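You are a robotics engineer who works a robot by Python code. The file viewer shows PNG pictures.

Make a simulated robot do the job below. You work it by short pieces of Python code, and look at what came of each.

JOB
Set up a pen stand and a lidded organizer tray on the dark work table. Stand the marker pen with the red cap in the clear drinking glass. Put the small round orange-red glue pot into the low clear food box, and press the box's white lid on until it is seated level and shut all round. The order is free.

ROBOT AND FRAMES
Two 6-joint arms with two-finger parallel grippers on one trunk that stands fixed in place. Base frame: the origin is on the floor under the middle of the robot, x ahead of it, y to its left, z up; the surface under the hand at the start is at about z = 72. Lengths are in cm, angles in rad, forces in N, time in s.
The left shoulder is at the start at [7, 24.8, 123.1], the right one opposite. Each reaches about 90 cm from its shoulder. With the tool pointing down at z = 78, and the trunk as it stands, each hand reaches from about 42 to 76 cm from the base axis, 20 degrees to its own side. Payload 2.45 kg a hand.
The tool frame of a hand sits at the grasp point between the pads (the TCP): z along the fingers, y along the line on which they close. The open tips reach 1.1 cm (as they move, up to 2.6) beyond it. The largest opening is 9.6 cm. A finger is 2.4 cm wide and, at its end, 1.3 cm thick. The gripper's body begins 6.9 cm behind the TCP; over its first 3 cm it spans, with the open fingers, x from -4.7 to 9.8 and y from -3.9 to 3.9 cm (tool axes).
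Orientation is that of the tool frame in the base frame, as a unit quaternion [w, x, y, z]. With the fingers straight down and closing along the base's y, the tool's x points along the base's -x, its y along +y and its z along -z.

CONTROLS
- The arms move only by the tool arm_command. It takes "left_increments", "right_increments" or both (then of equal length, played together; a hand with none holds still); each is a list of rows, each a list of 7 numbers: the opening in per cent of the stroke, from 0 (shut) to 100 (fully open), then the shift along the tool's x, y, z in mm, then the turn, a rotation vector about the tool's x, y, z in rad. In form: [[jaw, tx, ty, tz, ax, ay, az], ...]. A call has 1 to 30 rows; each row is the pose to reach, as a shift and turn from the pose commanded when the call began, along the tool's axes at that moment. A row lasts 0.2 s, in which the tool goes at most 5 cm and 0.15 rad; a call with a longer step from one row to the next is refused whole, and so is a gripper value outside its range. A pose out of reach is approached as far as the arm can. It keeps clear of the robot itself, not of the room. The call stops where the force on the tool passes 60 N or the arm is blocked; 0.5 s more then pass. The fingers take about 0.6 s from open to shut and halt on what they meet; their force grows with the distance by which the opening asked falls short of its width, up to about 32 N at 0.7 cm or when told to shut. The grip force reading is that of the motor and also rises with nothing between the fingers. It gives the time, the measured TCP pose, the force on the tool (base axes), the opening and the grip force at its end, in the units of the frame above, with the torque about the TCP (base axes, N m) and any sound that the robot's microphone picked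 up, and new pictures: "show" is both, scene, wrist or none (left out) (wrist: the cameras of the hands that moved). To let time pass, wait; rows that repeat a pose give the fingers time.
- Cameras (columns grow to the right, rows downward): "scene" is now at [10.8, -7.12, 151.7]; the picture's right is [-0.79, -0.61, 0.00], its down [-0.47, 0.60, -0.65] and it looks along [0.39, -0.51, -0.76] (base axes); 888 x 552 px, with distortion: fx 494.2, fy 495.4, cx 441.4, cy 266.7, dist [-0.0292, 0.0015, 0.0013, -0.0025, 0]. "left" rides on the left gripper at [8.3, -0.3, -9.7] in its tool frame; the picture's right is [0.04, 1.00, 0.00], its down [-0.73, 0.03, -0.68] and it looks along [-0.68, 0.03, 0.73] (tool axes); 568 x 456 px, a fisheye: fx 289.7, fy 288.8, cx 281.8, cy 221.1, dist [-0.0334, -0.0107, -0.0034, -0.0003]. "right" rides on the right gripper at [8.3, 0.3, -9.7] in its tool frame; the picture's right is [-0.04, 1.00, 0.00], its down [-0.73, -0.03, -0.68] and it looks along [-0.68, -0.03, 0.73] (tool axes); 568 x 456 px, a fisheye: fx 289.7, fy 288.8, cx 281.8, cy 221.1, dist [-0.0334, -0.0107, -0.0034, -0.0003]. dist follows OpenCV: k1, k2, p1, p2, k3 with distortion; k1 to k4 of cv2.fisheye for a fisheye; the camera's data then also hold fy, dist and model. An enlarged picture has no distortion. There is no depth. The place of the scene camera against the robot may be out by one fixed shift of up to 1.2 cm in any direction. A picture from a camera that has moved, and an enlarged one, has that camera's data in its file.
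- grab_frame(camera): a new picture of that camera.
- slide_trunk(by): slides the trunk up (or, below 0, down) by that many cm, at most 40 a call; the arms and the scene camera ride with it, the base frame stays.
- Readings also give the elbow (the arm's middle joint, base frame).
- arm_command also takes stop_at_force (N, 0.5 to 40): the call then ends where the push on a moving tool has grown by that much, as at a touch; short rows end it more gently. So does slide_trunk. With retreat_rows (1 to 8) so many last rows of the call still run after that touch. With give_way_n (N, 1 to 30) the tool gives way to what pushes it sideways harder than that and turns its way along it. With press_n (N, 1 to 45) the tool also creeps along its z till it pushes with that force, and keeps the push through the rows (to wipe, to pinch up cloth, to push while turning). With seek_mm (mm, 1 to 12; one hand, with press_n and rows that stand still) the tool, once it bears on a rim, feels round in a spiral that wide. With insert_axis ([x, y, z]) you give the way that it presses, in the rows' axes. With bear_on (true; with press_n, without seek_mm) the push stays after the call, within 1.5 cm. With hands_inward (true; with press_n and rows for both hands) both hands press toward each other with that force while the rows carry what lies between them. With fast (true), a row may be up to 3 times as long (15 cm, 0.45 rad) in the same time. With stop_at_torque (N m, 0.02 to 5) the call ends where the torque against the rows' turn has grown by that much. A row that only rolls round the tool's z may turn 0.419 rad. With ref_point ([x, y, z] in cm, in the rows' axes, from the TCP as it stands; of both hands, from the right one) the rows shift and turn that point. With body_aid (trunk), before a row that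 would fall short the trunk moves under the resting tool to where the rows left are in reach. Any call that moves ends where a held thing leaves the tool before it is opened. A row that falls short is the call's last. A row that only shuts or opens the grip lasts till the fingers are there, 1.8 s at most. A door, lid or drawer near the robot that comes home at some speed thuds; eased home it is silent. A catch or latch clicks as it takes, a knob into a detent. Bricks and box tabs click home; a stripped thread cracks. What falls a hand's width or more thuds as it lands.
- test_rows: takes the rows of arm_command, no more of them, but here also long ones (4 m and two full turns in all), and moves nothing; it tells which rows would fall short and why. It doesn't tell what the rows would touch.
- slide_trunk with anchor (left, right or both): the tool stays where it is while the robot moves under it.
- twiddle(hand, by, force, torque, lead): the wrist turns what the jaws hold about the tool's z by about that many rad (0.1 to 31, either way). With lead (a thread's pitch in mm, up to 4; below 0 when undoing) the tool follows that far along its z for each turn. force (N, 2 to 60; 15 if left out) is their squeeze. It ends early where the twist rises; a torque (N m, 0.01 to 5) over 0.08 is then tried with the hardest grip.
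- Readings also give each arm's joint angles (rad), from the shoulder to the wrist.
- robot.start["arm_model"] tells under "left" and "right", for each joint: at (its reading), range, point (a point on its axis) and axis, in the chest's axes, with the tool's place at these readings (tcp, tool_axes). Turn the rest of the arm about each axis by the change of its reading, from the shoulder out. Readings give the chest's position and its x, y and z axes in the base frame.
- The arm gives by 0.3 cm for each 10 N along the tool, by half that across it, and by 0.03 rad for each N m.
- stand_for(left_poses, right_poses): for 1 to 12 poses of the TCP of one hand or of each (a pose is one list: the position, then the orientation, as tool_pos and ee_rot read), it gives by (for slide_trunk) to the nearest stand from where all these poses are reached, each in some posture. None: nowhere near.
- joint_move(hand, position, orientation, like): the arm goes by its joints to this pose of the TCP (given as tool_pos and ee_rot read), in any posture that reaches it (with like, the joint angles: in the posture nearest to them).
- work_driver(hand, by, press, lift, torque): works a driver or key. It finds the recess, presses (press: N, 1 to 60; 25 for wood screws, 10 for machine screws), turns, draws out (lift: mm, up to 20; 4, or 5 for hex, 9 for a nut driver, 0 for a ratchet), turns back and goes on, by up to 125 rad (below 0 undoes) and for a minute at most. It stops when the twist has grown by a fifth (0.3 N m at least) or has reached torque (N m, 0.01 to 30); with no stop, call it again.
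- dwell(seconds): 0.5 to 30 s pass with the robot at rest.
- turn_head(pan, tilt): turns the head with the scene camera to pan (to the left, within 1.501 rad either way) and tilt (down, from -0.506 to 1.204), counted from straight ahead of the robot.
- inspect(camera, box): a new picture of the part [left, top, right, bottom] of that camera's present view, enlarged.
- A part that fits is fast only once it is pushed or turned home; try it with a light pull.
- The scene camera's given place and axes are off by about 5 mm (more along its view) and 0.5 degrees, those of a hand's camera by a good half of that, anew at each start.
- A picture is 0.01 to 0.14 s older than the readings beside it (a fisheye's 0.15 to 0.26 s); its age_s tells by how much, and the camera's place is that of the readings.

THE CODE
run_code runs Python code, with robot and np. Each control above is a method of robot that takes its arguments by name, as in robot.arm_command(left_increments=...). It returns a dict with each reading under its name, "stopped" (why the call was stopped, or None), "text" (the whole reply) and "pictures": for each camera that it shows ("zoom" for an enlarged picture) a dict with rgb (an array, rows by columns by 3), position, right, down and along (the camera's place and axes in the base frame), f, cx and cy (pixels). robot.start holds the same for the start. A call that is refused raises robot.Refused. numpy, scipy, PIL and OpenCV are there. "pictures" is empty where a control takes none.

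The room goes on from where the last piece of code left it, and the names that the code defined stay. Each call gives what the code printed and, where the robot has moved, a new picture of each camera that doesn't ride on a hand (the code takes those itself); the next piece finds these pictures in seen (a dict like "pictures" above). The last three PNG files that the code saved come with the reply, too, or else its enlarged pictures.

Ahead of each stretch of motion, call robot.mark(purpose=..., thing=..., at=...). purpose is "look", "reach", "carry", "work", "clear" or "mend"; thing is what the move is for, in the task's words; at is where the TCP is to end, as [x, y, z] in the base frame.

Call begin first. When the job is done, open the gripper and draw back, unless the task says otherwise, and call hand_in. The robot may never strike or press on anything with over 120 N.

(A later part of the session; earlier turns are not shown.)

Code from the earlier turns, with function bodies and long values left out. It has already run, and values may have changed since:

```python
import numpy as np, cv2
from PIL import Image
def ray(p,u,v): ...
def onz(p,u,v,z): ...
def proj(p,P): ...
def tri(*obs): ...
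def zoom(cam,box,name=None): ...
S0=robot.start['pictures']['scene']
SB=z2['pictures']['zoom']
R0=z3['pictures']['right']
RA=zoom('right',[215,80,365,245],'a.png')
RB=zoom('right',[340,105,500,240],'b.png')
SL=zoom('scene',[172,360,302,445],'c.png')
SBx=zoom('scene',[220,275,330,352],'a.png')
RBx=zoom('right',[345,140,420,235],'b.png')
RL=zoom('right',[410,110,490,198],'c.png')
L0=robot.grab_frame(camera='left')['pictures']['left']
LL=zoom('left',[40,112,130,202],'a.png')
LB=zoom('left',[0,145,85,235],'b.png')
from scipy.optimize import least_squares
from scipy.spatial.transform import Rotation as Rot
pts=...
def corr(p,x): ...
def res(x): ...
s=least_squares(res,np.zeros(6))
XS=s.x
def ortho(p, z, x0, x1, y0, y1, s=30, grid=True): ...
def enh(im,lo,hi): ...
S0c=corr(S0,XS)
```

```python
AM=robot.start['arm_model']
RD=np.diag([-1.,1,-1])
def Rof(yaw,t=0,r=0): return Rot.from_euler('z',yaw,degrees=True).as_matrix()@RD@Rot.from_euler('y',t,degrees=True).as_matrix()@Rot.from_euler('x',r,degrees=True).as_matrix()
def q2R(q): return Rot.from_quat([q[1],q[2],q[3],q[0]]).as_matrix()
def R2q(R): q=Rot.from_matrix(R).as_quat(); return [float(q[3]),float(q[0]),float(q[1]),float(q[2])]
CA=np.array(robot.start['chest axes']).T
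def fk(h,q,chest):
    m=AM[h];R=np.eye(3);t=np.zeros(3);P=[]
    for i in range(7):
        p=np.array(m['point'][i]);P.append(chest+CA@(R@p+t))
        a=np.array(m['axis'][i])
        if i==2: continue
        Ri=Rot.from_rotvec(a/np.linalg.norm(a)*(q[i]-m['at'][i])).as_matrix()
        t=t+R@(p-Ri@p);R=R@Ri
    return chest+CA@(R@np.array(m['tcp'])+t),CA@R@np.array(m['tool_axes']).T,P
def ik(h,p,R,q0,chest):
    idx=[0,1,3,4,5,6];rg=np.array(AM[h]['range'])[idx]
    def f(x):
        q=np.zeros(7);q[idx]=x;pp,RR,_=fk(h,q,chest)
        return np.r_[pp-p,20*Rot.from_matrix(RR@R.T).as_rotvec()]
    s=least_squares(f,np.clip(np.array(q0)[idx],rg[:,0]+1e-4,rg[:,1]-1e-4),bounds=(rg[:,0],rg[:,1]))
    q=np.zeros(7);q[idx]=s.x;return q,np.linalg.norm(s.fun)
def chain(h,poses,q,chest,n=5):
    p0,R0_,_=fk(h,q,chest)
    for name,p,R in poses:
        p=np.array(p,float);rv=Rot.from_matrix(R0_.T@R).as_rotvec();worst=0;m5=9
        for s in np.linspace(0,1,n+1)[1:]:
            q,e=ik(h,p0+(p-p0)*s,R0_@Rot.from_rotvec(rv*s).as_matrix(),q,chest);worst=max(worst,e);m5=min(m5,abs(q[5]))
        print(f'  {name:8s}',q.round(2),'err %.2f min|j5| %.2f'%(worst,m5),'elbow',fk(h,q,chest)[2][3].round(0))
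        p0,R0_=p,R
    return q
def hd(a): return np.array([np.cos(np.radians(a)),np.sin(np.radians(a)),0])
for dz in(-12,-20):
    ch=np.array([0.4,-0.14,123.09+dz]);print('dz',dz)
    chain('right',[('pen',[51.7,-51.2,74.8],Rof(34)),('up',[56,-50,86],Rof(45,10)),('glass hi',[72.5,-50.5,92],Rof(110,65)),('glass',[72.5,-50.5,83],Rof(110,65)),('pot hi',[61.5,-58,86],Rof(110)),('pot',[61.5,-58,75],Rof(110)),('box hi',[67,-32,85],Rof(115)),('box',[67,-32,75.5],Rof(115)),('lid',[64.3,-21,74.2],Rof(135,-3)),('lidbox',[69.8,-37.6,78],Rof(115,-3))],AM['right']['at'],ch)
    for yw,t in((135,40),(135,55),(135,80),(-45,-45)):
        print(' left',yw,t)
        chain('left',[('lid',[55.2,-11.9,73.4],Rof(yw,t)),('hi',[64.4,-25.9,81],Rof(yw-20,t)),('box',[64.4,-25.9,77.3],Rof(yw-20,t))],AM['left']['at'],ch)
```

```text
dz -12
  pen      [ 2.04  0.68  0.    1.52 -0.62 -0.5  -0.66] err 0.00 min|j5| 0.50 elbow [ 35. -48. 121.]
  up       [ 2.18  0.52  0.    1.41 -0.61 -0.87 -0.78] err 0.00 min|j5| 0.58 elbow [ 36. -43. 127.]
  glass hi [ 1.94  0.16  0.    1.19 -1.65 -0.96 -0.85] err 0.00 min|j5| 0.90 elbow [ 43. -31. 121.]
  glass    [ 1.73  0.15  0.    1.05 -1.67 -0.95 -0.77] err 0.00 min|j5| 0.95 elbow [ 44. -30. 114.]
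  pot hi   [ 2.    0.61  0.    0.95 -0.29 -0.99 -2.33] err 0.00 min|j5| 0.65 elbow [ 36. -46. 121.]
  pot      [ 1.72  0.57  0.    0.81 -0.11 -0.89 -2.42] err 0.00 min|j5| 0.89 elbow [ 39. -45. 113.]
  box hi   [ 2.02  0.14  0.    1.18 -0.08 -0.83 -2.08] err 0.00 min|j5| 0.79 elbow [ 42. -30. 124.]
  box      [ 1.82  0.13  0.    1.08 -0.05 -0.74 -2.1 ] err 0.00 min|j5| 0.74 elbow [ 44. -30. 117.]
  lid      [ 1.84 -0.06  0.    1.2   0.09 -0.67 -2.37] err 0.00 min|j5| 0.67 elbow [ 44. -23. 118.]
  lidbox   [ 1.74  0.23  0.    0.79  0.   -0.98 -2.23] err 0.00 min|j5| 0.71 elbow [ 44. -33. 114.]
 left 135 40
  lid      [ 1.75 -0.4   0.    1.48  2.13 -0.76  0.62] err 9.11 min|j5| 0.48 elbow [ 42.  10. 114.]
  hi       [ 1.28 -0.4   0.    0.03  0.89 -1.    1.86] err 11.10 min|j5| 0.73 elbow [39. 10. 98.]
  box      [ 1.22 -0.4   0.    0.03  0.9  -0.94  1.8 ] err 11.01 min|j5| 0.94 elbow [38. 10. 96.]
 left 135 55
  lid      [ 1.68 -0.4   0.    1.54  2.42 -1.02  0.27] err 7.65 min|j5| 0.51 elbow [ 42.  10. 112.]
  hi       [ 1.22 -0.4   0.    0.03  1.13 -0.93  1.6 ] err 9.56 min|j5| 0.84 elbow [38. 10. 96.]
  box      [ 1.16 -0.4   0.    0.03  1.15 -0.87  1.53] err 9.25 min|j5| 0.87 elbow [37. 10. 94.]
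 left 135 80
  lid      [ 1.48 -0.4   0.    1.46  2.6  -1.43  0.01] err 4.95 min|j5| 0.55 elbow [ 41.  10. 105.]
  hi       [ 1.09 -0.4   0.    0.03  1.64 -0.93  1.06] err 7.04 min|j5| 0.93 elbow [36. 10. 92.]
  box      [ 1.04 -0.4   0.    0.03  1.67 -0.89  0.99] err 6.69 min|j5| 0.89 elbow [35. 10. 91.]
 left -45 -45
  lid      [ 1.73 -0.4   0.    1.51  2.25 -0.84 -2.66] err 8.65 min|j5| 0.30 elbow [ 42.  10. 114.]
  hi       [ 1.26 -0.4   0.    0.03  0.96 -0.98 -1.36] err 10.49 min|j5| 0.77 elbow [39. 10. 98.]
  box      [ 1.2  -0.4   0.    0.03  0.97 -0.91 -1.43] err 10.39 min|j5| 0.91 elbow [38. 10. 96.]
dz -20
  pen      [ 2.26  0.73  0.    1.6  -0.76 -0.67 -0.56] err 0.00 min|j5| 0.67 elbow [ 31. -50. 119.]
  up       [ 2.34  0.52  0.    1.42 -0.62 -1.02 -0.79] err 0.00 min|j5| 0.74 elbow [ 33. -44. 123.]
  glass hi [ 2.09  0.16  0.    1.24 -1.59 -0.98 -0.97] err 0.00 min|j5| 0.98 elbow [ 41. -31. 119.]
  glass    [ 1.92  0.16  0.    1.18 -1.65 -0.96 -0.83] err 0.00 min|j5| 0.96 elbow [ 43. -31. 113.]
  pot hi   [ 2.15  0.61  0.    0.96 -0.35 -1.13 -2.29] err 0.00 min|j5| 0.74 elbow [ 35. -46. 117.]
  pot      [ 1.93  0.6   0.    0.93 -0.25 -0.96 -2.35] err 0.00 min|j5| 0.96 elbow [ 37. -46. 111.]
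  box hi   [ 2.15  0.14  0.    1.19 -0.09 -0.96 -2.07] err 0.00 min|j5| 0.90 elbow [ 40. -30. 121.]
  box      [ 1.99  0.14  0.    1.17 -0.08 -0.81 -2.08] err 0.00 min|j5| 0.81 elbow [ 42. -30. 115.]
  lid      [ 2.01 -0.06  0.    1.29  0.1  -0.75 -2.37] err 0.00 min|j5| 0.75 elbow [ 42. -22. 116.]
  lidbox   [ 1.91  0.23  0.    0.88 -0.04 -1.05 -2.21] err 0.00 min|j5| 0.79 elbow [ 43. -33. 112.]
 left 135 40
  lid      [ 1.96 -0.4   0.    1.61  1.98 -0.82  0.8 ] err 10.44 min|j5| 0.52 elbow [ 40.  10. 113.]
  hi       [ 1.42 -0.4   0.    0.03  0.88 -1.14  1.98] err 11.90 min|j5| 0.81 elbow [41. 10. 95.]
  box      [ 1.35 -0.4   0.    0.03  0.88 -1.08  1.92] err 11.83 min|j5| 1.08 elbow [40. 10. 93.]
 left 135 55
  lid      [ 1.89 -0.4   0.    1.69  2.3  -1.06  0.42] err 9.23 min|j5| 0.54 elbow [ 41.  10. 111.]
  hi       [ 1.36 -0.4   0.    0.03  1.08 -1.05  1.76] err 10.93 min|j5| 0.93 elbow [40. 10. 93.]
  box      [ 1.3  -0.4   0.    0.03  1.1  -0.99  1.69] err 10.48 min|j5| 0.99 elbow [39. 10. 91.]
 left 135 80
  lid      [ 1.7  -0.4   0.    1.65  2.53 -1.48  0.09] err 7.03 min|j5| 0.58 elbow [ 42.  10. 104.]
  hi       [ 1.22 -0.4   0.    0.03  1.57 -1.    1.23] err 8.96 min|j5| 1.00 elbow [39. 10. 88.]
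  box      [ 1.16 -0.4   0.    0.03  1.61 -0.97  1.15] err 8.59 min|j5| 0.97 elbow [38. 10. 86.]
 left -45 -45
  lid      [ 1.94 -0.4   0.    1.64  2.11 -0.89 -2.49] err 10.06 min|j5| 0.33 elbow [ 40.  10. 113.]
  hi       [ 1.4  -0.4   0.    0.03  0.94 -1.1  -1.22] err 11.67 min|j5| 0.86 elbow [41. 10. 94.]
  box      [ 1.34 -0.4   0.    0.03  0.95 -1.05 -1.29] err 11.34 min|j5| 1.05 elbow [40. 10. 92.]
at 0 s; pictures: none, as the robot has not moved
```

```python
from scipy.interpolate import PchipInterpolator, CubicSpline
from scipy.spatial.transform import RotationSpline
ST={'p':np.array(robot.start['right_tool_pos']),'R':q2R(robot.start['right_ee_rot']),'j':100.}
def show(r):
    print({k:r[k] for k in r if k in('stopped','time','right_tool_pos','right_ee_rot','right_force','right_wrist_torque','right_finger_gap','right_grasp_force','right_joint angles','chest position')})
    ex=[l for l in r['text'].split('\n') if not l.startswith(('left_','right_','time','trunk','chest','head'))]
    if ex: print(ex)
def sync(r): ST['p']=np.array(r['right_tool_pos']);ST['R']=q2R(r['right_ee_rot'])
def plan(wps,v=3.5,w=0.12,nmin=3):
    P=np.array([ST['p']]+[np.array(x[0],float) for x in wps]);Rs=Rot.from_matrix([ST['R']]+[x[1] for x in wps]);J=[ST['j']]+[x[2] for x in wps]
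    d=[max(np.linalg.norm(P[i+1]-P[i])/v,(Rs[i].inv()*Rs[i+1]).magnitude()/w,1e-2) for i in range(len(wps))]
    T=np.r_[0,np.cumsum(d)];fp=PchipInterpolator(T,P);fj=PchipInterpolator(T,J)
    fr=PchipInterpolator(T,(Rs[0].inv()*Rs).as_rotvec())
    n=max(nmin,int(np.ceil(T[-1]))+2)
    while True:
        k=np.arange(n)+0.5;sp=np.minimum(1,np.minimum(k,n-k)/2.2);s=np.cumsum(sp)/sp.sum()*T[-1];s[-1]=T[-1]
        pp=fp(s);rv=fr(s);RR=Rot.from_rotvec(np.vstack([[0,0,0],rv]))
        if np.linalg.norm(np.diff(np.vstack([P[0],pp]),axis=0),axis=1).max()<4.9 and (RR[:-1].inv()*RR[1:]).magnitude().max()<0.147: break
        n+=1
    return [[float(np.clip(fj(s[i]),0,100))]+(10*ST['R'].T@(pp[i]-P[0])).tolist()+rv[i].tolist() for i in range(n)]
LAST={}
def go(wps,v=3.5,w=0.12,nmin=3,hold=0,**kw):
    rows=plan(wps,v,w,nmin);rows+=[rows[-1]]*hold
    r=robot.arm_command(right_increments=rows,**kw);show(r);LAST['r']=r
    ST['j']=wps[-1][2]
    if r['stopped']: sync(r)
    else:
        ST['p']=np.array(wps[-1][0],float);ST['R']=wps[-1][1]
        print('rows',len(rows),'pos err',(np.array(r['right_tool_pos'])-ST['p']).round(2),'rot err',Rot.from_matrix(q2R(r['right_ee_rot'])@ST['R'].T).as_rotvec().round(3))
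    return r
def test(wps,**k):
    print(robot.test_rows(right_increments=plan(wps,**k))['text'])
def jaw(j,n=1):
    r=robot.arm_command(right_increments=[[j,0,0,0,0,0,0]]*n);ST['j']=j;show(r);LAST['r']=r;return r
def grab(name=None,cam='right'):
    p=robot.grab_frame(camera=cam)['pictures'][cam]
    if name: Image.fromarray(p['rgb']).save(name)
    return p
capend=np.array([48.99,-52.95,72.9]);tail=np.array([60.28,-45.36,72.9]);pd=(tail-capend)/np.linalg.norm(tail-capend)
G=capend+3.3*pd;print(G,np.degrees(np.arctan2(pd[1],pd[0])))
robot.mark(purpose='reach',thing='marker pen with the red cap',at=[G[0],G[1],74.8])
r=robot.slide_trunk(by=-12);show(r);sync(r)
go([([G[0],G[1],83],Rof(34),48)])
P1=grab('a.png')
```

```text
[ 51.729 -51.109  72.9  ] 33.91200725400624
{'stopped': None, 'time': 2.1, 'right_tool_pos': [42.41, -50.69, 97.6], 'right_ee_rot': [-0.001, 0.0, 1.0, 0.001], 'right_force': [-0.1, -0.4, 0.9], 'right_wrist_torque': [-0.02, 0.01, -0.01], 'right_finger_gap': 9.6, 'right_grasp_force': 0.1, 'right_joint angles': [2.958, 1.084, 0.0, 1.944, -1.176, -1.225, 0.349], 'chest position': [0.24, -0.27, 111.11]}
{'stopped': None, 'time': 4.6, 'right_tool_pos': [51.71, -51.02, 83.15], 'right_ee_rot': [0.001, -0.291, 0.957, -0.002], 'right_force': [0.3, 0.2, 0.0], 'right_wrist_torque': [0.0, 0.0, -0.02], 'right_finger_gap': 4.55, 'right_grasp_force': 0.1, 'right_joint angles': [2.285, 0.733, 0.0, 1.628, -0.789, -0.667, -0.524], 'chest position': [0.41, -0.12, 111.1]}
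["right joints allow a turn about the tool's z of: [3.491, -2.443]"]
rows 7 pos err [-0.02  0.09  0.15] rot err [-0.003 -0.003 -0.003]
at 5 s; pictures: scene, a.png
```

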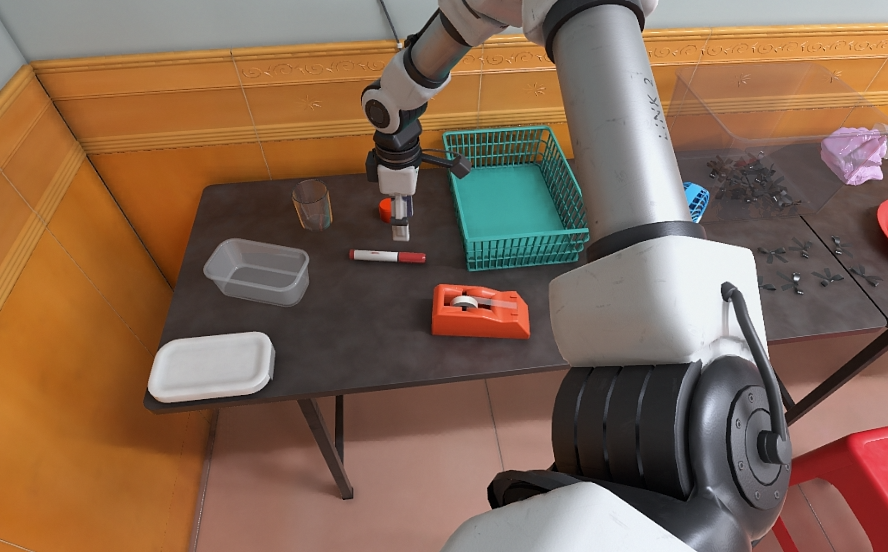

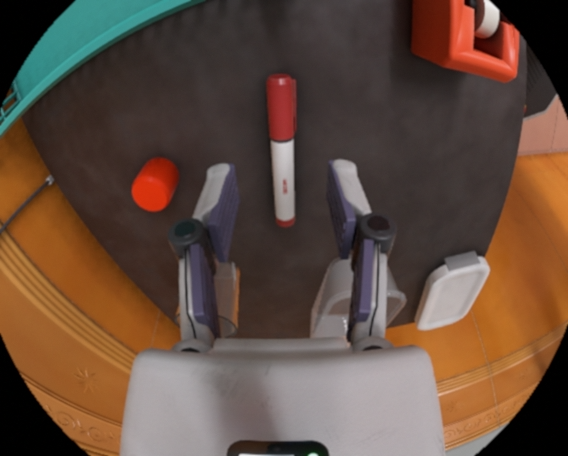

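```python
S1=corr(seen['scene'],XS)
P1z=zoom('right',[200,65,370,235],'a.png')
P1p=zoom('right',[115,145,195,225],'b.png')
S1z=corr(zoom('scene',[360,130,500,275],'c.png'),XS)
for z in(79,80,81,82):
    a=[onz(P1,u,v,z) for u,v in((195,2),(100,46),(20,112))];b=[onz(S0c,461,286,z),onz(S0c,443,180,z)];c=[onz(R0,250,62,z),onz(R0,146,197,z)]
    print(z,[round(p[0]+p[1],2) for p in a+b+c])
```

```text
79 [np.float64(-12.85), np.float64(-13.15), np.float64(-13.14), np.float64(-12.9), np.float64(-13.64), np.float64(-13.28), np.float64(-13.28)]
80 [np.float64(-12.67), np.float64(-12.95), np.float64(-12.95), np.float64(-12.68), np.float64(-13.41), np.float64(-13.35), np.float64(-13.35)]
81 [np.float64(-12.5), np.float64(-12.75), np.float64(-12.75), np.float64(-12.46), np.float64(-13.18), np.float64(-13.42), np.float64(-13.42)]
82 [np.float64(-12.32), np.float64(-12.56), np.float64(-12.55), np.float64(-12.23), np.float64(-12.95), np.float64(-13.49), np.float64(-13.49)]
at 5 s; pictures: a.png, b.png, c.png
```

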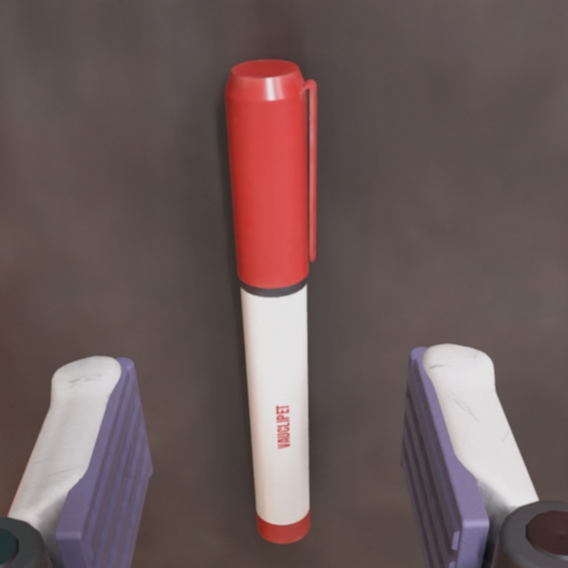

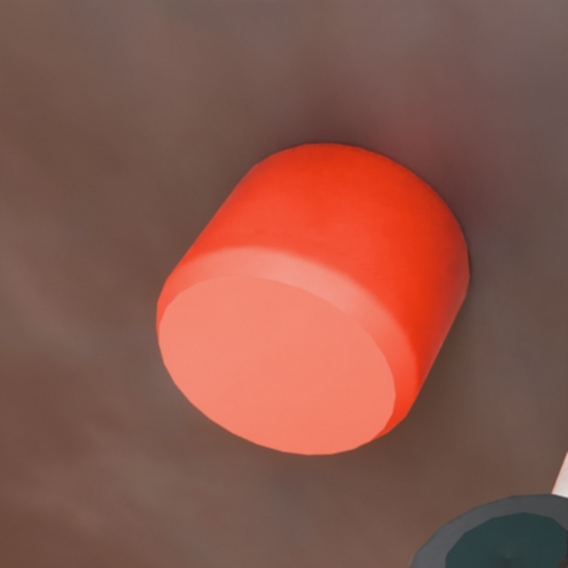

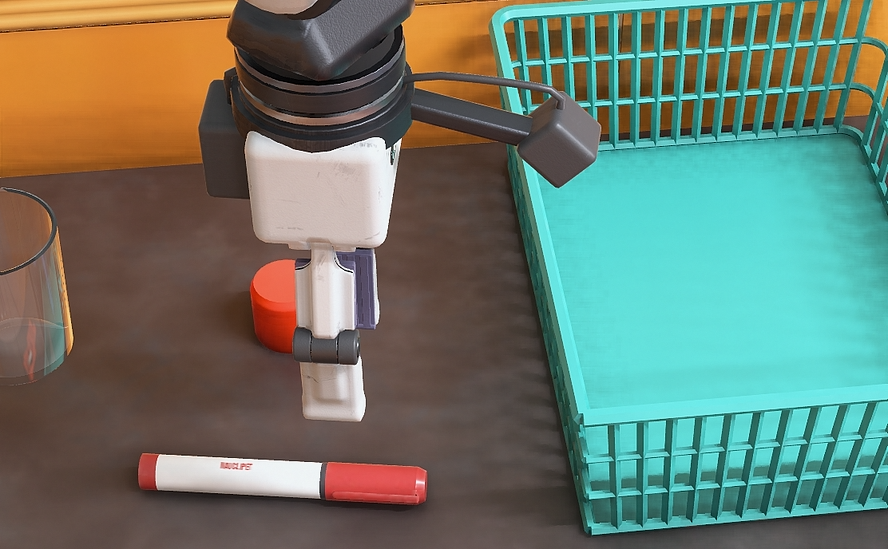

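```python
def onplane(p,u,v,P0,n):
    o,d=ray(p,u,v);return o+d*((np.array(P0)-o)@n)/(d@n)
print('cap end',tri((P1z,264,69),(RA,210,84),(S1z,427,486)), tri((P1z,264,69),(S1z,427,486)))
print('tail',tri((P1z,283,528),(RA,354,282),(LB,138,218)),tri((P1z,283,528),(RA,354,282)))
print('text',tri((P1z,283,427),(RA,311,225)),tri((P1z,283,427),(LB,31,170)),tri((P1z,283,427),(S1z,236,466)))
print('pot top',tri((P1p,278,365),(RA,144,330)))
print('basket bottom',onz(S1z,590,533,72),[onz(S1z,578,418,z) for z in(80,81,82)])
print('basket far corner',tri((S1z,497,12),(R0,146,197)))
r=LAST['r'];Rt=q2R(r['right_ee_rot']);pt=np.array(r['right_tool_pos'])
print('cam corner',Rt.T@(onplane(S1z,557,187,pt+1.8*Rt[:,1],Rt[:,1])-pt))
for uv in((412,349),(402,462),(464,524)): print('pad',Rt.T@(onplane(P1z,*uv,pt+2.275*Rt[:,1],Rt[:,1])-pt),Rt.T@(onplane(P1z,*uv,pt+(1.2 if uv[0]!=402 else -1.2)*Rt[:,0],Rt[:,0])-pt))
for uv in((132,360),(153,472),(81,536)): print('pad',Rt.T@(onplane(P1z,*uv,pt-2.275*Rt[:,1],Rt[:,1])-pt),Rt.T@(onplane(P1z,*uv,pt+(1.2 if uv[0]!=153 else -1.2)*Rt[:,0],Rt[:,0])-pt))
```

```text
cap end (array([ 48.97, -52.93,  72.98]), [0.09, 0.02, 0.07]) (array([ 48.97, -52.92,  72.99]), [0.08, 0.08])
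tail (array([ 60.29, -45.33,  72.85]), [0.07, 0.03, 0.09]) (array([ 60.22, -45.38,  73.04]), [0.01, 0.01])
text (array([ 56.08, -47.96,  74.17]), [0.04, 0.04]) (array([ 56.36, -47.79,  73.7 ]), [0.04, 0.04]) (array([ 56.29, -47.84,  73.8 ]), [0.05, 0.05])
pot top (array([ 60.93, -57.44,  76.28]), [0.02, 0.02])
basket bottom [ 41.631 -56.043  72.   ] [array([ 42.238, -55.305,  80.   ]), array([ 41.715, -54.508,  81.   ]), array([ 41.192, -53.711,  82.   ])]
basket far corner (array([ 62.47, -75.83,  80.94]), [0.05, 0.05])
cam corner [ 8.865  1.8   -9.663]
pad [1.325 2.275 1.72 ] [1.2   2.31  1.929]
pad [-0.93   2.275  1.748] [-1.2    2.331  2.087]
pad [ 1.771  2.275 -2.775] [ 1.2    2.445 -2.162]
pad [ 0.824 -2.275  2.499] [ 1.2   -2.137  1.875]
pad [-1.673 -2.275  2.596] [-1.2   -2.146  2.007]
pad [ 1.13  -2.275 -2.118] [ 1.2   -2.248 -2.193]
at 5 s; pictures: none, as the robot has not moved
```

```python
go([([G[0]-0.03,G[1]+0.04,74.75],Rof(34),48)],v=3)
jaw(10)
P2=grab('a.png')
```

```text
{'stopped': None, 'time': 5.9, 'right_tool_pos': [51.46, -51.07, 74.83], 'right_ee_rot': [0.0, -0.291, 0.957, -0.003], 'right_force': [-0.4, 0.0, -0.1], 'right_wrist_torque': [0.04, 0.0, -0.02], 'right_finger_gap': 4.55, 'right_grasp_force': 0.1, 'right_joint angles': [2.058, 0.686, 0.0, 1.555, -0.679, -0.494, -0.604], 'chest position': [0.43, -0.12, 111.1]}
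["right joints allow a turn about the tool's z of: [3.665, -2.269]"]
rows 5 pos err [-0.24 -0.    0.08] rot err [-0.006 -0.002 -0.003]
{'stopped': None, 'time': 6.7, 'right_tool_pos': [51.45, -51.04, 74.83], 'right_ee_rot': [0.0, -0.291, 0.957, -0.002], 'right_force': [-0.2, 0.2, -1.2], 'right_wrist_torque': [0.0, -0.01, -0.01], 'right_finger_gap': 2.01, 'right_grasp_force': 29.3, 'right_joint angles': [2.058, 0.686, 0.0, 1.555, -0.675, -0.496, -0.606], 'chest position': [0.43, -0.12, 111.1]}
["right joints allow a turn about the tool's z of: [3.665, -2.269]"]
at 7 s; pictures: scene, a.png
```

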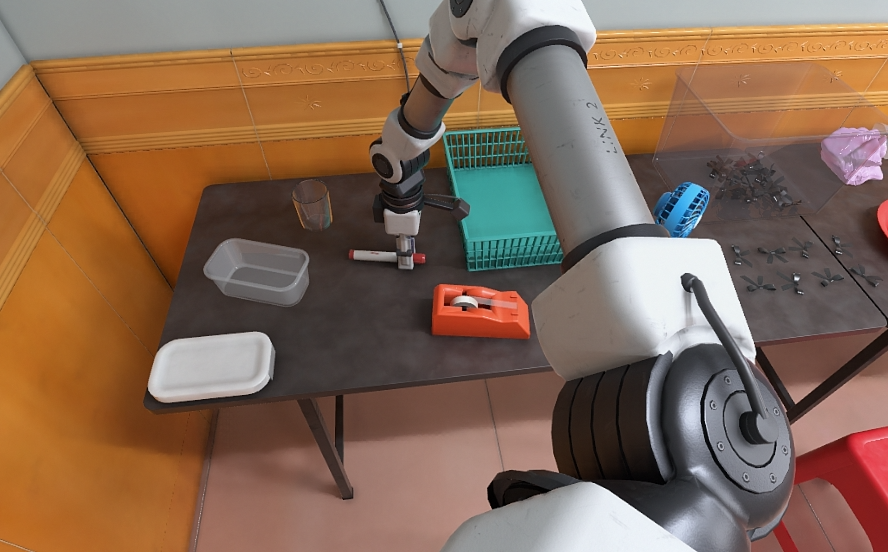

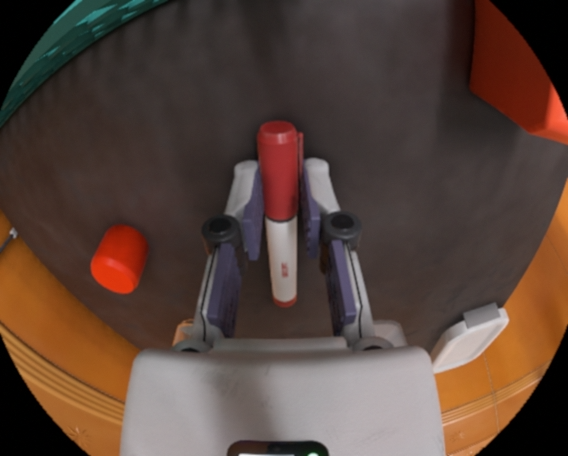

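```python
print('rim dia',np.linalg.norm(onz(RA,261,503,79.66)-onz(RA,367,503,79.66)),'base',np.linalg.norm(onz(corr(SB,XS),168,285,72.3)-onz(corr(SB,XS),299,258,72.3)))
GL=np.array([71.54,-47.95,0]);h=hd(-70);Rg=Rof(110,70);tl=np.array([-10.5,0,1.9])
def tcp_for_tail(off,z): return GL+off*h+[0,0,z]-Rg@tl
hi=tcp_for_tail(0.5,82.0);lo=tcp_for_tail(-1.1,73.2);print(hi,lo)
wps=[([54,-50.3,83],Rof(40,8),10),([63,-49.5,92],Rof(80,42),10),(hi,Rg,10)]
test(wps)
rows=plan(wps)
for rw in rows:
    p=ST['p']+ST['R']@np.array(rw[1:4])/10;R=ST['R']@Rot.from_rotvec(rw[4:]).as_matrix();print(p.round(1),(p+R@tl).round(1))
```

```text
rim dia 6.502940610025069 base 5.468182178901998
[ 72.329 -50.117  92.517] [ 71.781 -48.613  83.717]
every row is in reach
[ 51.9 -51.   75.6] [ 60.5 -45.1  73.6]
[ 52.5 -50.7  78.3] [ 60.9 -44.6  75.9]
[ 53.5 -50.4  81.7] [ 61.5 -44.1  78.7]
[ 54.5 -50.2  83.9] [ 62.  -43.6  80.2]
[ 55.6 -50.1  85.7] [ 62.4 -43.1  81.3]
[ 56.7 -49.9  87.3] [ 62.6 -42.6  82.3]
[ 57.9 -49.8  88.8] [ 62.8 -42.4  82.9]
[ 59.1 -49.7  90. ] [ 63.  -42.2  83.4]
[ 60.3 -49.6  91. ] [ 63.2 -42.3  83.7]
[ 61.6 -49.5  91.7] [ 63.6 -42.6  83.8]
[ 63.  -49.5  92. ] [ 64.1 -43.1  83.6]
[ 64.4 -49.5  92.1] [ 64.9 -43.6  83.2]
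[ 65.9 -49.6  92.3] [ 65.9 -44.4  82.9]
[ 67.4 -49.7  92.4] [ 67.1 -45.3  82.6]
[ 69.1 -49.8  92.5] [ 68.5 -46.3  82.4]
[ 70.8 -49.9  92.5] [ 70.1 -47.4  82.2]
[ 71.9 -50.1  92.5] [ 71.3 -48.2  82. ]
[ 72.3 -50.1  92.5] [ 71.7 -48.4  82. ]
at 7 s; pictures: scene
```

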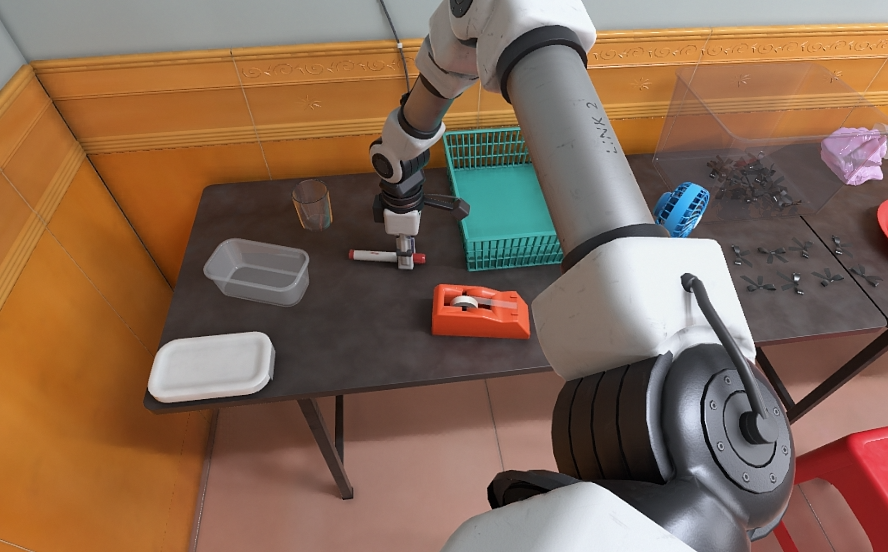

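```python
robot.mark(purpose='carry',thing='marker pen with the red cap',at=lo.tolist())
go(wps)
P3=grab('a.png')
S3=corr(zoom('scene',[250,110,380,240],'b.png'),XS)
```

```text
{'stopped': None, 'time': 11.0, 'right_tool_pos': [72.11, -50.07, 92.66], 'right_ee_rot': [0.33, 0.669, -0.471, 0.471], 'right_force': [-0.2, -0.2, 0.0], 'right_wrist_torque': [-0.01, 0.0, 0.0], 'right_finger_gap': 2.01, 'right_grasp_force': 29.6, 'right_joint angles': [1.944, 0.136, 0.0, 1.244, -1.735, -1.044, -0.744], 'chest position': [0.37, -0.02, 111.14]}
["right joints allow a turn about the tool's z of: [3.665, -2.269]"]
rows 18 pos err [-0.22  0.05  0.14] rot err [-0.003 -0.003 -0.004]
at 11 s; pictures: scene, a.png, b.png
```

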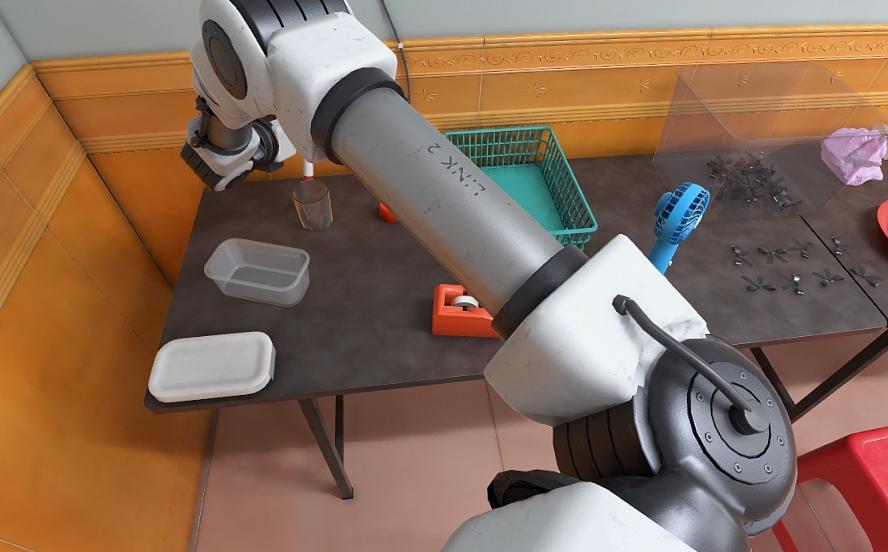

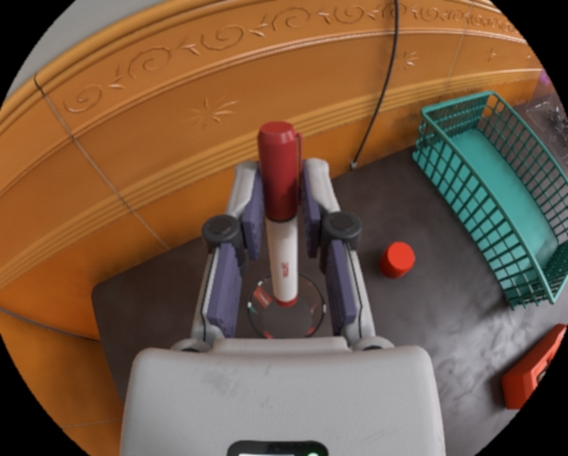

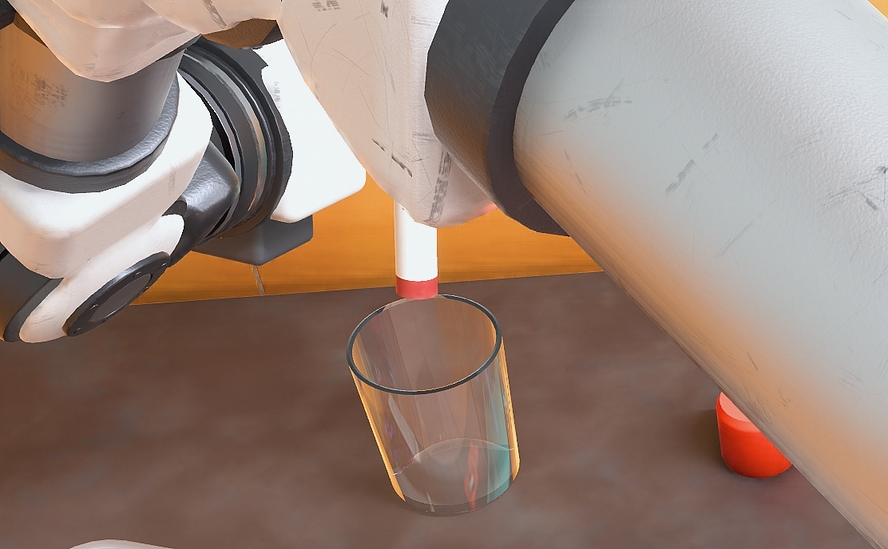

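```python
print('glass',onz(P3,287,308,79.66),onz(S3,425,344,79.66))
P3p=zoom('right',[372,235,424,287])
Image.fromarray(P3p['rgb']).save('c.png')
go([(tcp_for_tail(-1.0,75.5),Rg,10)],v=2.5)
go([(tcp_for_tail(-1.1,72.6),Rg,10)],v=0.45,stop_at_force=2.5)
P4=grab('a.png')
S4=corr(zoom('scene',[250,125,380,255],'b.png'),XS)
r=LAST['r'];print('tail',np.array(r['right_tool_pos'])+q2R(r['right_ee_rot'])@tl)
```

```text
glass [ 71.577 -47.946  79.66 ] [ 71.679 -47.983  79.66 ]
{'stopped': None, 'time': 12.3, 'right_tool_pos': [71.51, -48.56, 86.07], 'right_ee_rot': [0.329, 0.671, -0.468, 0.472], 'right_force': [-1.0, -1.0, -1.0], 'right_wrist_torque': [-0.01, -0.01, 0.03], 'right_finger_gap': 2.01, 'right_grasp_force': 28.7, 'right_joint angles': [1.813, 0.108, 0.0, 1.197, -1.754, -1.049, -0.648], 'chest position': [0.37, -0.01, 111.14]}
["right joints allow a turn about the tool's z of: [3.665, -2.269]"]
rows 5 pos err [-0.31  0.15  0.05] rot err [-0.004 -0.002  0.004]
{'stopped': "stopped in row 9 (right hand): the force on the tool changed by as much as was asked; the commanded pose now lies on the row's line, as far along as the tool got", 'time': 14.8, 'right_tool_pos': [71.74, -48.6, 83.32], 'right_ee_rot': [0.328, 0.671, -0.468, 0.472], 'right_force': [-0.6, -0.2, 1.4], 'right_wrist_torque': [0.02, -0.04, 0.01], 'right_finger_gap': 2.01, 'right_grasp_force': 29.2, 'right_joint angles': [1.744, 0.103, 0.0, 1.136, -1.752, -1.045, -0.637], 'chest position': [0.35, 0.0, 111.14]}
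["right joints allow a turn about the tool's z of: [3.665, -2.269]", "stopped in row 9 (right hand): the force on the tool changed by as much as was asked; the commanded pose now lies on the row's line, as far along as the tool got"]
tail [ 71.142 -46.932  72.798]
at 15 s; pictures: scene, c.png, a.png, b.png
```

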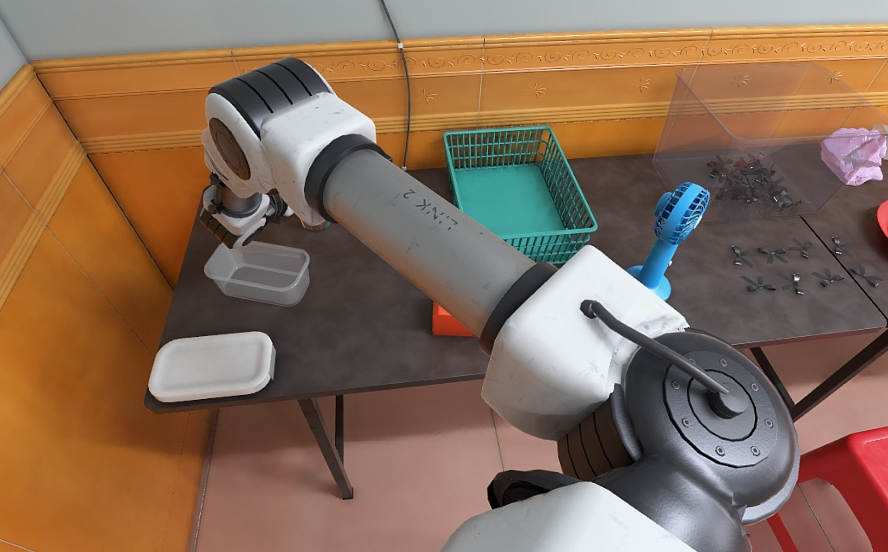

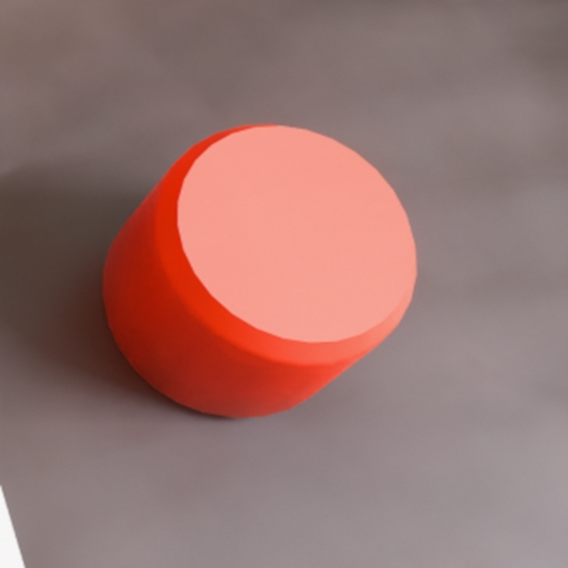

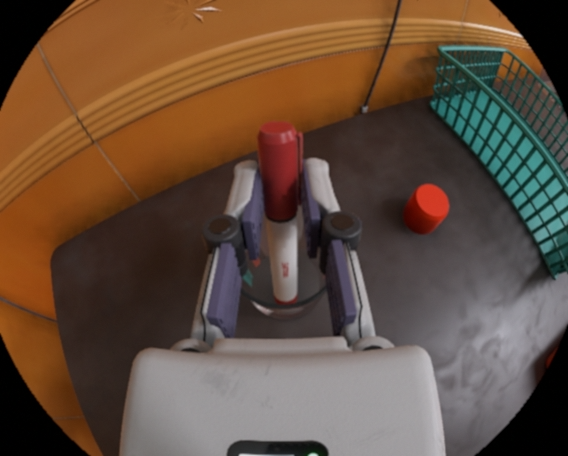

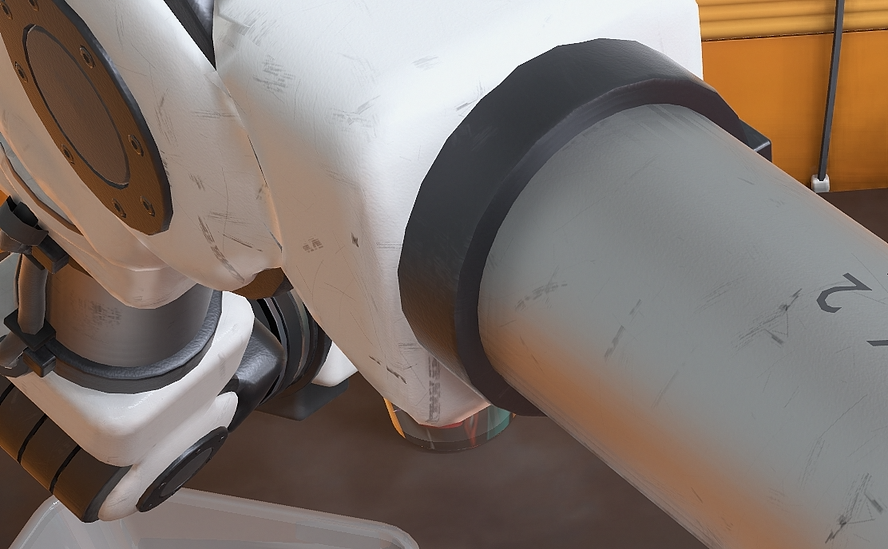

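```python
POT,e=tri((P3p,297,234),(P1p,278,365),(RA,144,330));print(POT,e)
back=ST['p']-4.5*ST['R'][:,2]
robot.mark(purpose='clear',thing='marker pen with the red cap',at=back.tolist())
r=robot.arm_command(right_increments=[[30,0,0,0,0,0,0],[45,0,0,0,0,0,0]]);ST['j']=45;show(r)
robot.mark(purpose='reach',thing='orange-red glue pot',at=[POT[0],POT[1],75.5])
go([(back,Rof(110,66),50),([64,-48,88],Rof(112,38),58),([POT[0],POT[1],83],Rof(115),58)])
P5=grab('a.png')
S5=corr(zoom('scene',[280,135,420,245],'b.png'),XS)
```

```text
[ 61.69 -57.59  75.35] [0.04, 0.12, 0.15]
{'stopped': None, 'time': 16.0, 'right_tool_pos': [71.77, -48.57, 83.33], 'right_ee_rot': [0.328, 0.672, -0.469, 0.471], 'right_force': [1.0, 0.3, -0.7], 'right_wrist_torque': [0.03, 0.0, 0.0], 'right_finger_gap': 4.27, 'right_grasp_force': 0.1, 'right_joint angles': [1.744, 0.101, 0.0, 1.134, -1.749, -1.044, -0.641], 'chest position': [0.37, -0.01, 111.14]}
["right joints allow a turn about the tool's z of: [3.665, -2.269]"]
{'stopped': None, 'time': 19.2, 'right_tool_pos': [61.51, -57.46, 82.93], 'right_ee_rot': [-0.002, 0.842, -0.539, -0.001], 'right_force': [0.5, 0.7, -1.1], 'right_wrist_torque': [0.04, 0.01, 0.03], 'right_finger_gap': 5.46, 'right_grasp_force': 0.1, 'right_joint angles': [1.96, 0.602, 0.0, 0.979, -0.265, -0.932, -2.409], 'chest position': [0.43, -0.08, 111.07]}
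["right joints allow a turn about the tool's z of: [5.411, -0.524]"]
rows 13 pos err [-0.18  0.13 -0.07] rot err [ 0.004 -0.    -0.004]
at 19 s; pictures: scene, a.png, b.png
```

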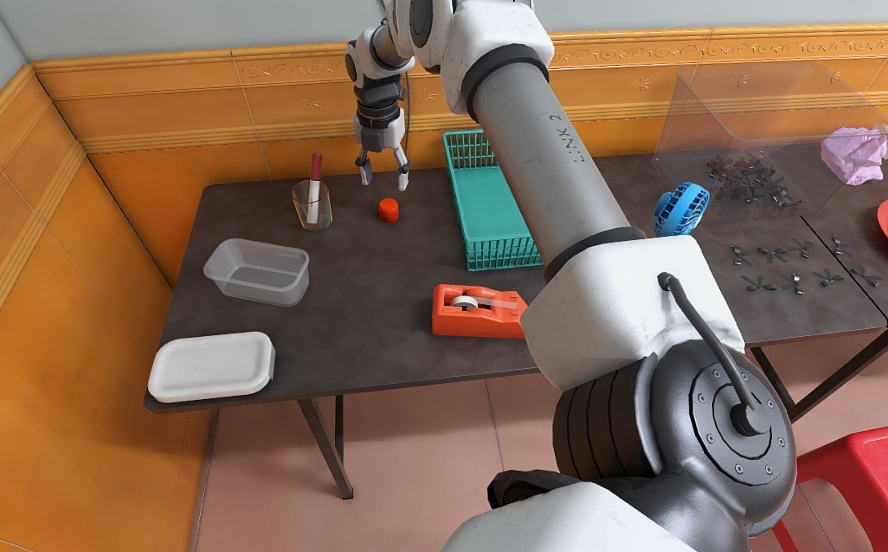

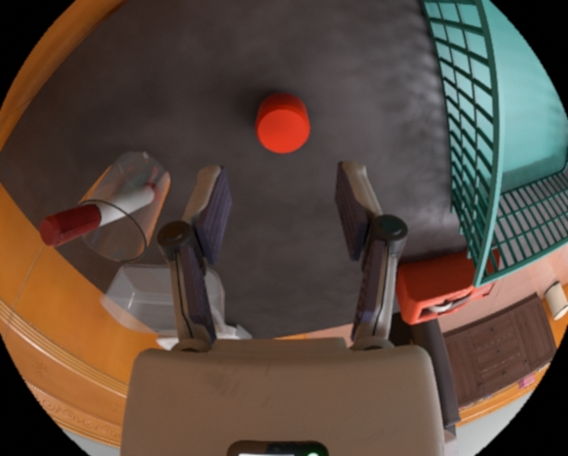

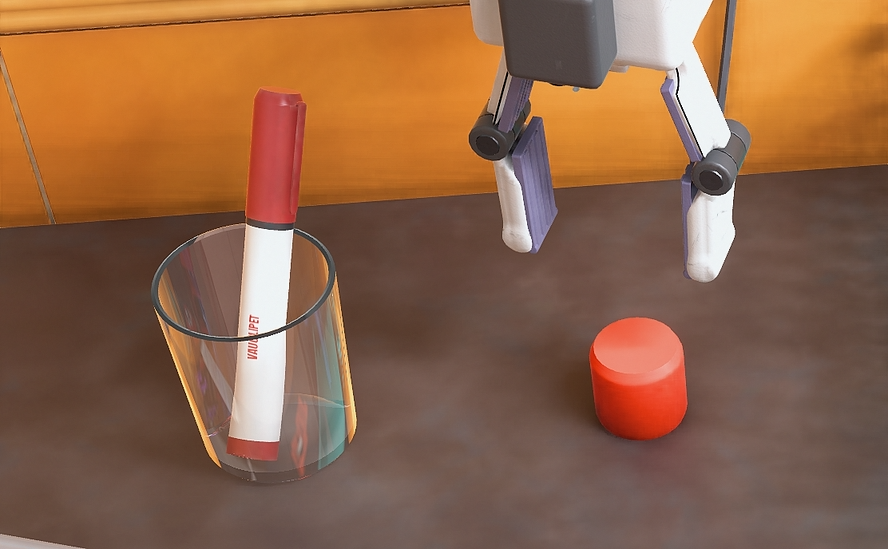

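```python
print(onz(P5,283,130,75.35),onz(S5,636,345,75.35))
go([([61.75,-57.65,75.3],Rof(115),58)],v=3)
r=jaw(30)
assert 3<r['right_finger_gap']<4.2
robot.mark(purpose='carry',thing='orange-red glue pot',at=[67.2,-31.9,75.6])
go([([61.8,-56,81],Rof(115),30),([63,-46,84],Rof(115),30),([67.2,-31.9,83.5],Rof(115),30)])
P6=grab('a.png')
S6=corr(zoom('scene',[190,200,330,315],'b.png'),XS)
```

```text
[ 61.587 -57.673  75.35 ] [ 61.71  -57.593  75.35 ]
{'stopped': None, 'time': 20.6, 'right_tool_pos': [61.73, -57.46, 75.4], 'right_ee_rot': [-0.001, 0.843, -0.538, -0.001], 'right_force': [-0.8, 0.2, -0.1], 'right_wrist_torque': [-0.01, 0.02, 0.02], 'right_finger_gap': 5.46, 'right_grasp_force': 0.0, 'right_joint angles': [1.756, 0.572, 0.0, 0.853, -0.126, -0.876, -2.487], 'chest position': [0.45, -0.1, 111.07]}
["right joints allow a turn about the tool's z of: [5.411, -0.524]"]
rows 5 pos err [-0.02  0.19  0.1 ] rot err [ 0.003  0.001 -0.002]
{'stopped': None, 'time': 21.8, 'right_tool_pos': [61.73, -57.47, 75.35], 'right_ee_rot': [-0.001, 0.843, -0.538, -0.003], 'right_force': [0.1, 0.1, -0.4], 'right_wrist_torque': [0.0, 0.03, -0.01], 'right_finger_gap': 3.47, 'right_grasp_force': 18.9, 'right_joint angles': [1.751, 0.572, 0.0, 0.846, -0.12, -0.881, -2.491], 'chest position': [0.45, -0.1, 111.07]}
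["right joints allow a turn about the tool's z of: [5.411, -0.524]"]
{'stopped': 'stopped in row 6 (right hand): the held thing left the tool; the commanded pose is now the measured one', 'time': 23.3, 'right_tool_pos': [62.54, -46.82, 84.01], 'right_ee_rot': [0.002, 0.843, -0.539, 0.002], 'right_force': [0.2, 0.0, 0.8], 'right_wrist_torque': [-0.04, -0.01, 0.0], 'right_finger_gap': 2.78, 'right_grasp_force': 0.0, 'right_joint angles': [2.061, 0.447, 0.0, 1.234, -0.291, -0.801, -2.199], 'chest position': [0.46, -0.08, 111.13]}
["right joints allow a turn about the tool's z of: [5.061, -0.698]", 'stopped in row 6 (right hand): the held thing left the tool; the commanded pose is now the measured one']
at 23 s; pictures: scene, a.png, b.png
```

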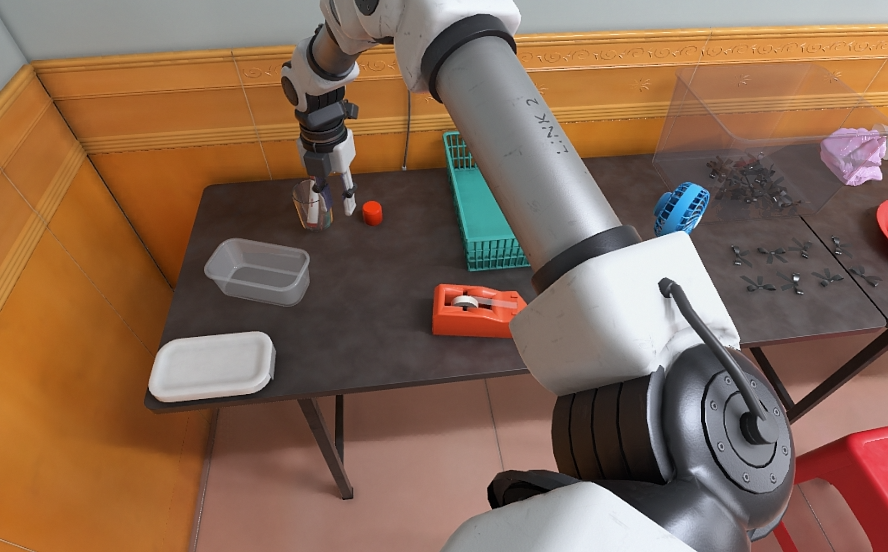

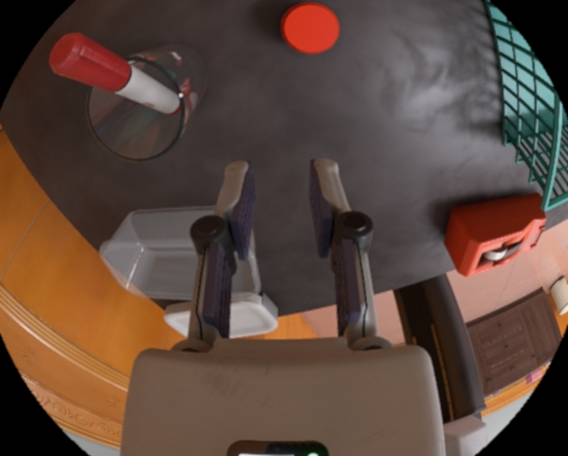

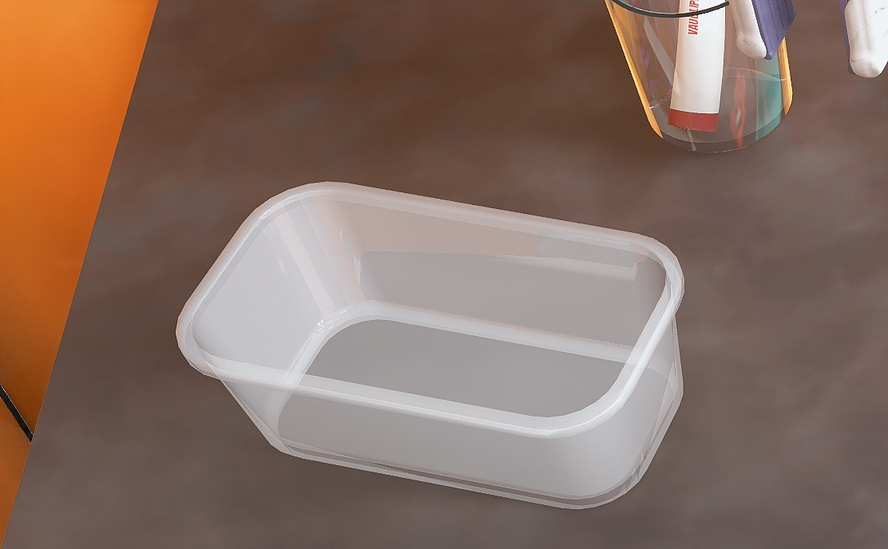

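```python
print(LAST['r']['text'])
P6p=zoom('right',[270,0,350,65],'a.png')
S6p=corr(zoom('scene',[340,185,400,235],'b.png'),XS)
```

```text
time: 23.3
left_tool_pos: [44.68, 24.82, 94.45]
left_ee_rot: [-0.002, 0.0, 1.0, 0.001]
left_force: [0.1, -0.4, 0.7]
left_wrist_torque: [-0.03, -0.02, -0.02]
left_finger_gap: 9.61
left_grasp_force: 0.1
left_joint angles: [2.623, 0.0, 0.0, 2.187, -0.002, -0.436, 0.002]
left_elbow: [28.07, 24.73, 142.13]
right_tool_pos: [62.54, -46.82, 84.01]
right_ee_rot: [0.002, 0.843, -0.539, 0.002]
right_force: [0.2, 0.0, 0.8]
right_wrist_torque: [-0.04, -0.01, 0.0]
right_finger_gap: 2.78
right_grasp_force: 0.0
right_joint angles: [2.061, 0.447, 0.0, 1.234, -0.291, -0.801, -2.199]
right_elbow: [38.26, -41.33, 124.38]
right joints allow a turn about the tool's z of: [5.061, -0.698]
trunk travel left (down, up): [-59.5, 24.5]
chest position: [0.46, -0.08, 111.13]
chest axes: [[1.0, -0.0002, -0.0041], [0.0002, 1.0, 0.0], [0.0041, 0.0, 1.0]]
head pan, tilt: [-0.911, 0.867]
stopped in row 6 (right hand): the held thing left the tool; the commanded pose is now the measured one
at 23 s; pictures: a.png, b.png
```

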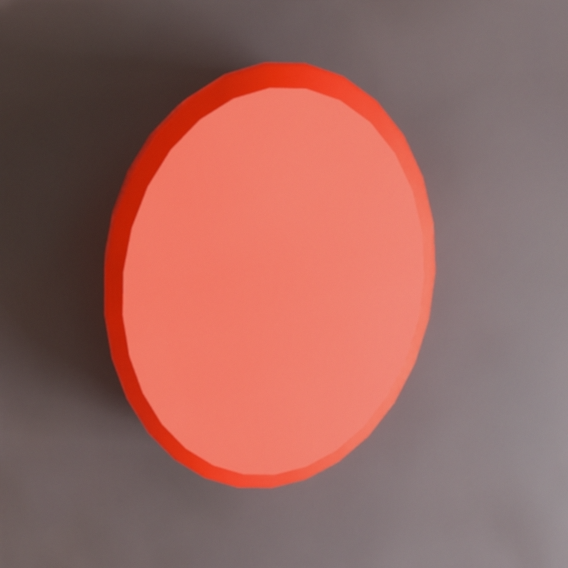

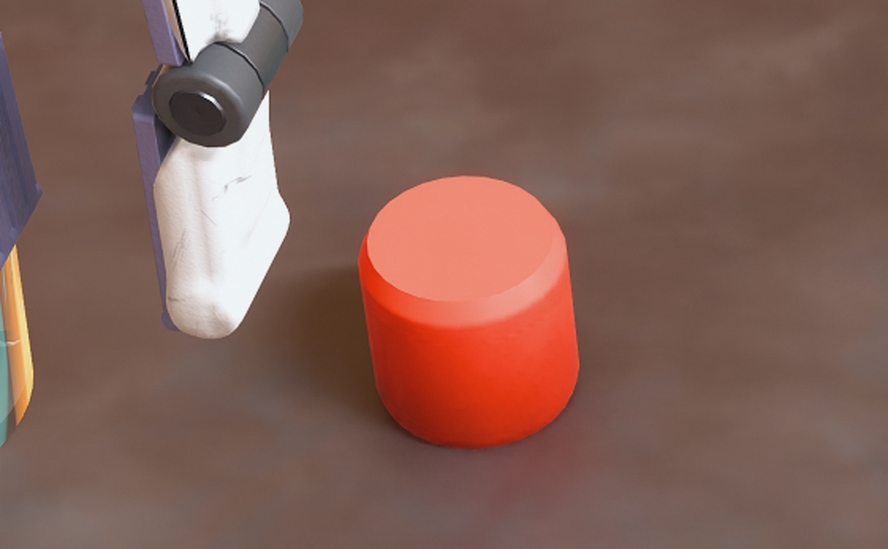

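```python
POT,e=tri((P6p,273,281),(S6p,464,238));print(POT,e,onz(P6p,273,281,75.35),'dia',np.linalg.norm(onz(P6p,104,300,75.0)-onz(P6p,436,255,75.0)))
POT=(onz(P6p,273,281,75.35)+onz(S6p,464,238,75.35))/2;print(POT,'to glass',np.linalg.norm(POT[:2]-GL[:2]))
```

```text
[ 63.62 -54.46  75.71] [0.4, 0.4] [ 63.826 -54.15   75.35 ] dia 3.5845056381841776
[ 63.757 -54.602  75.35 ] to glass 10.238408262142412
at 23 s; pictures: none, as the robot has not moved
```

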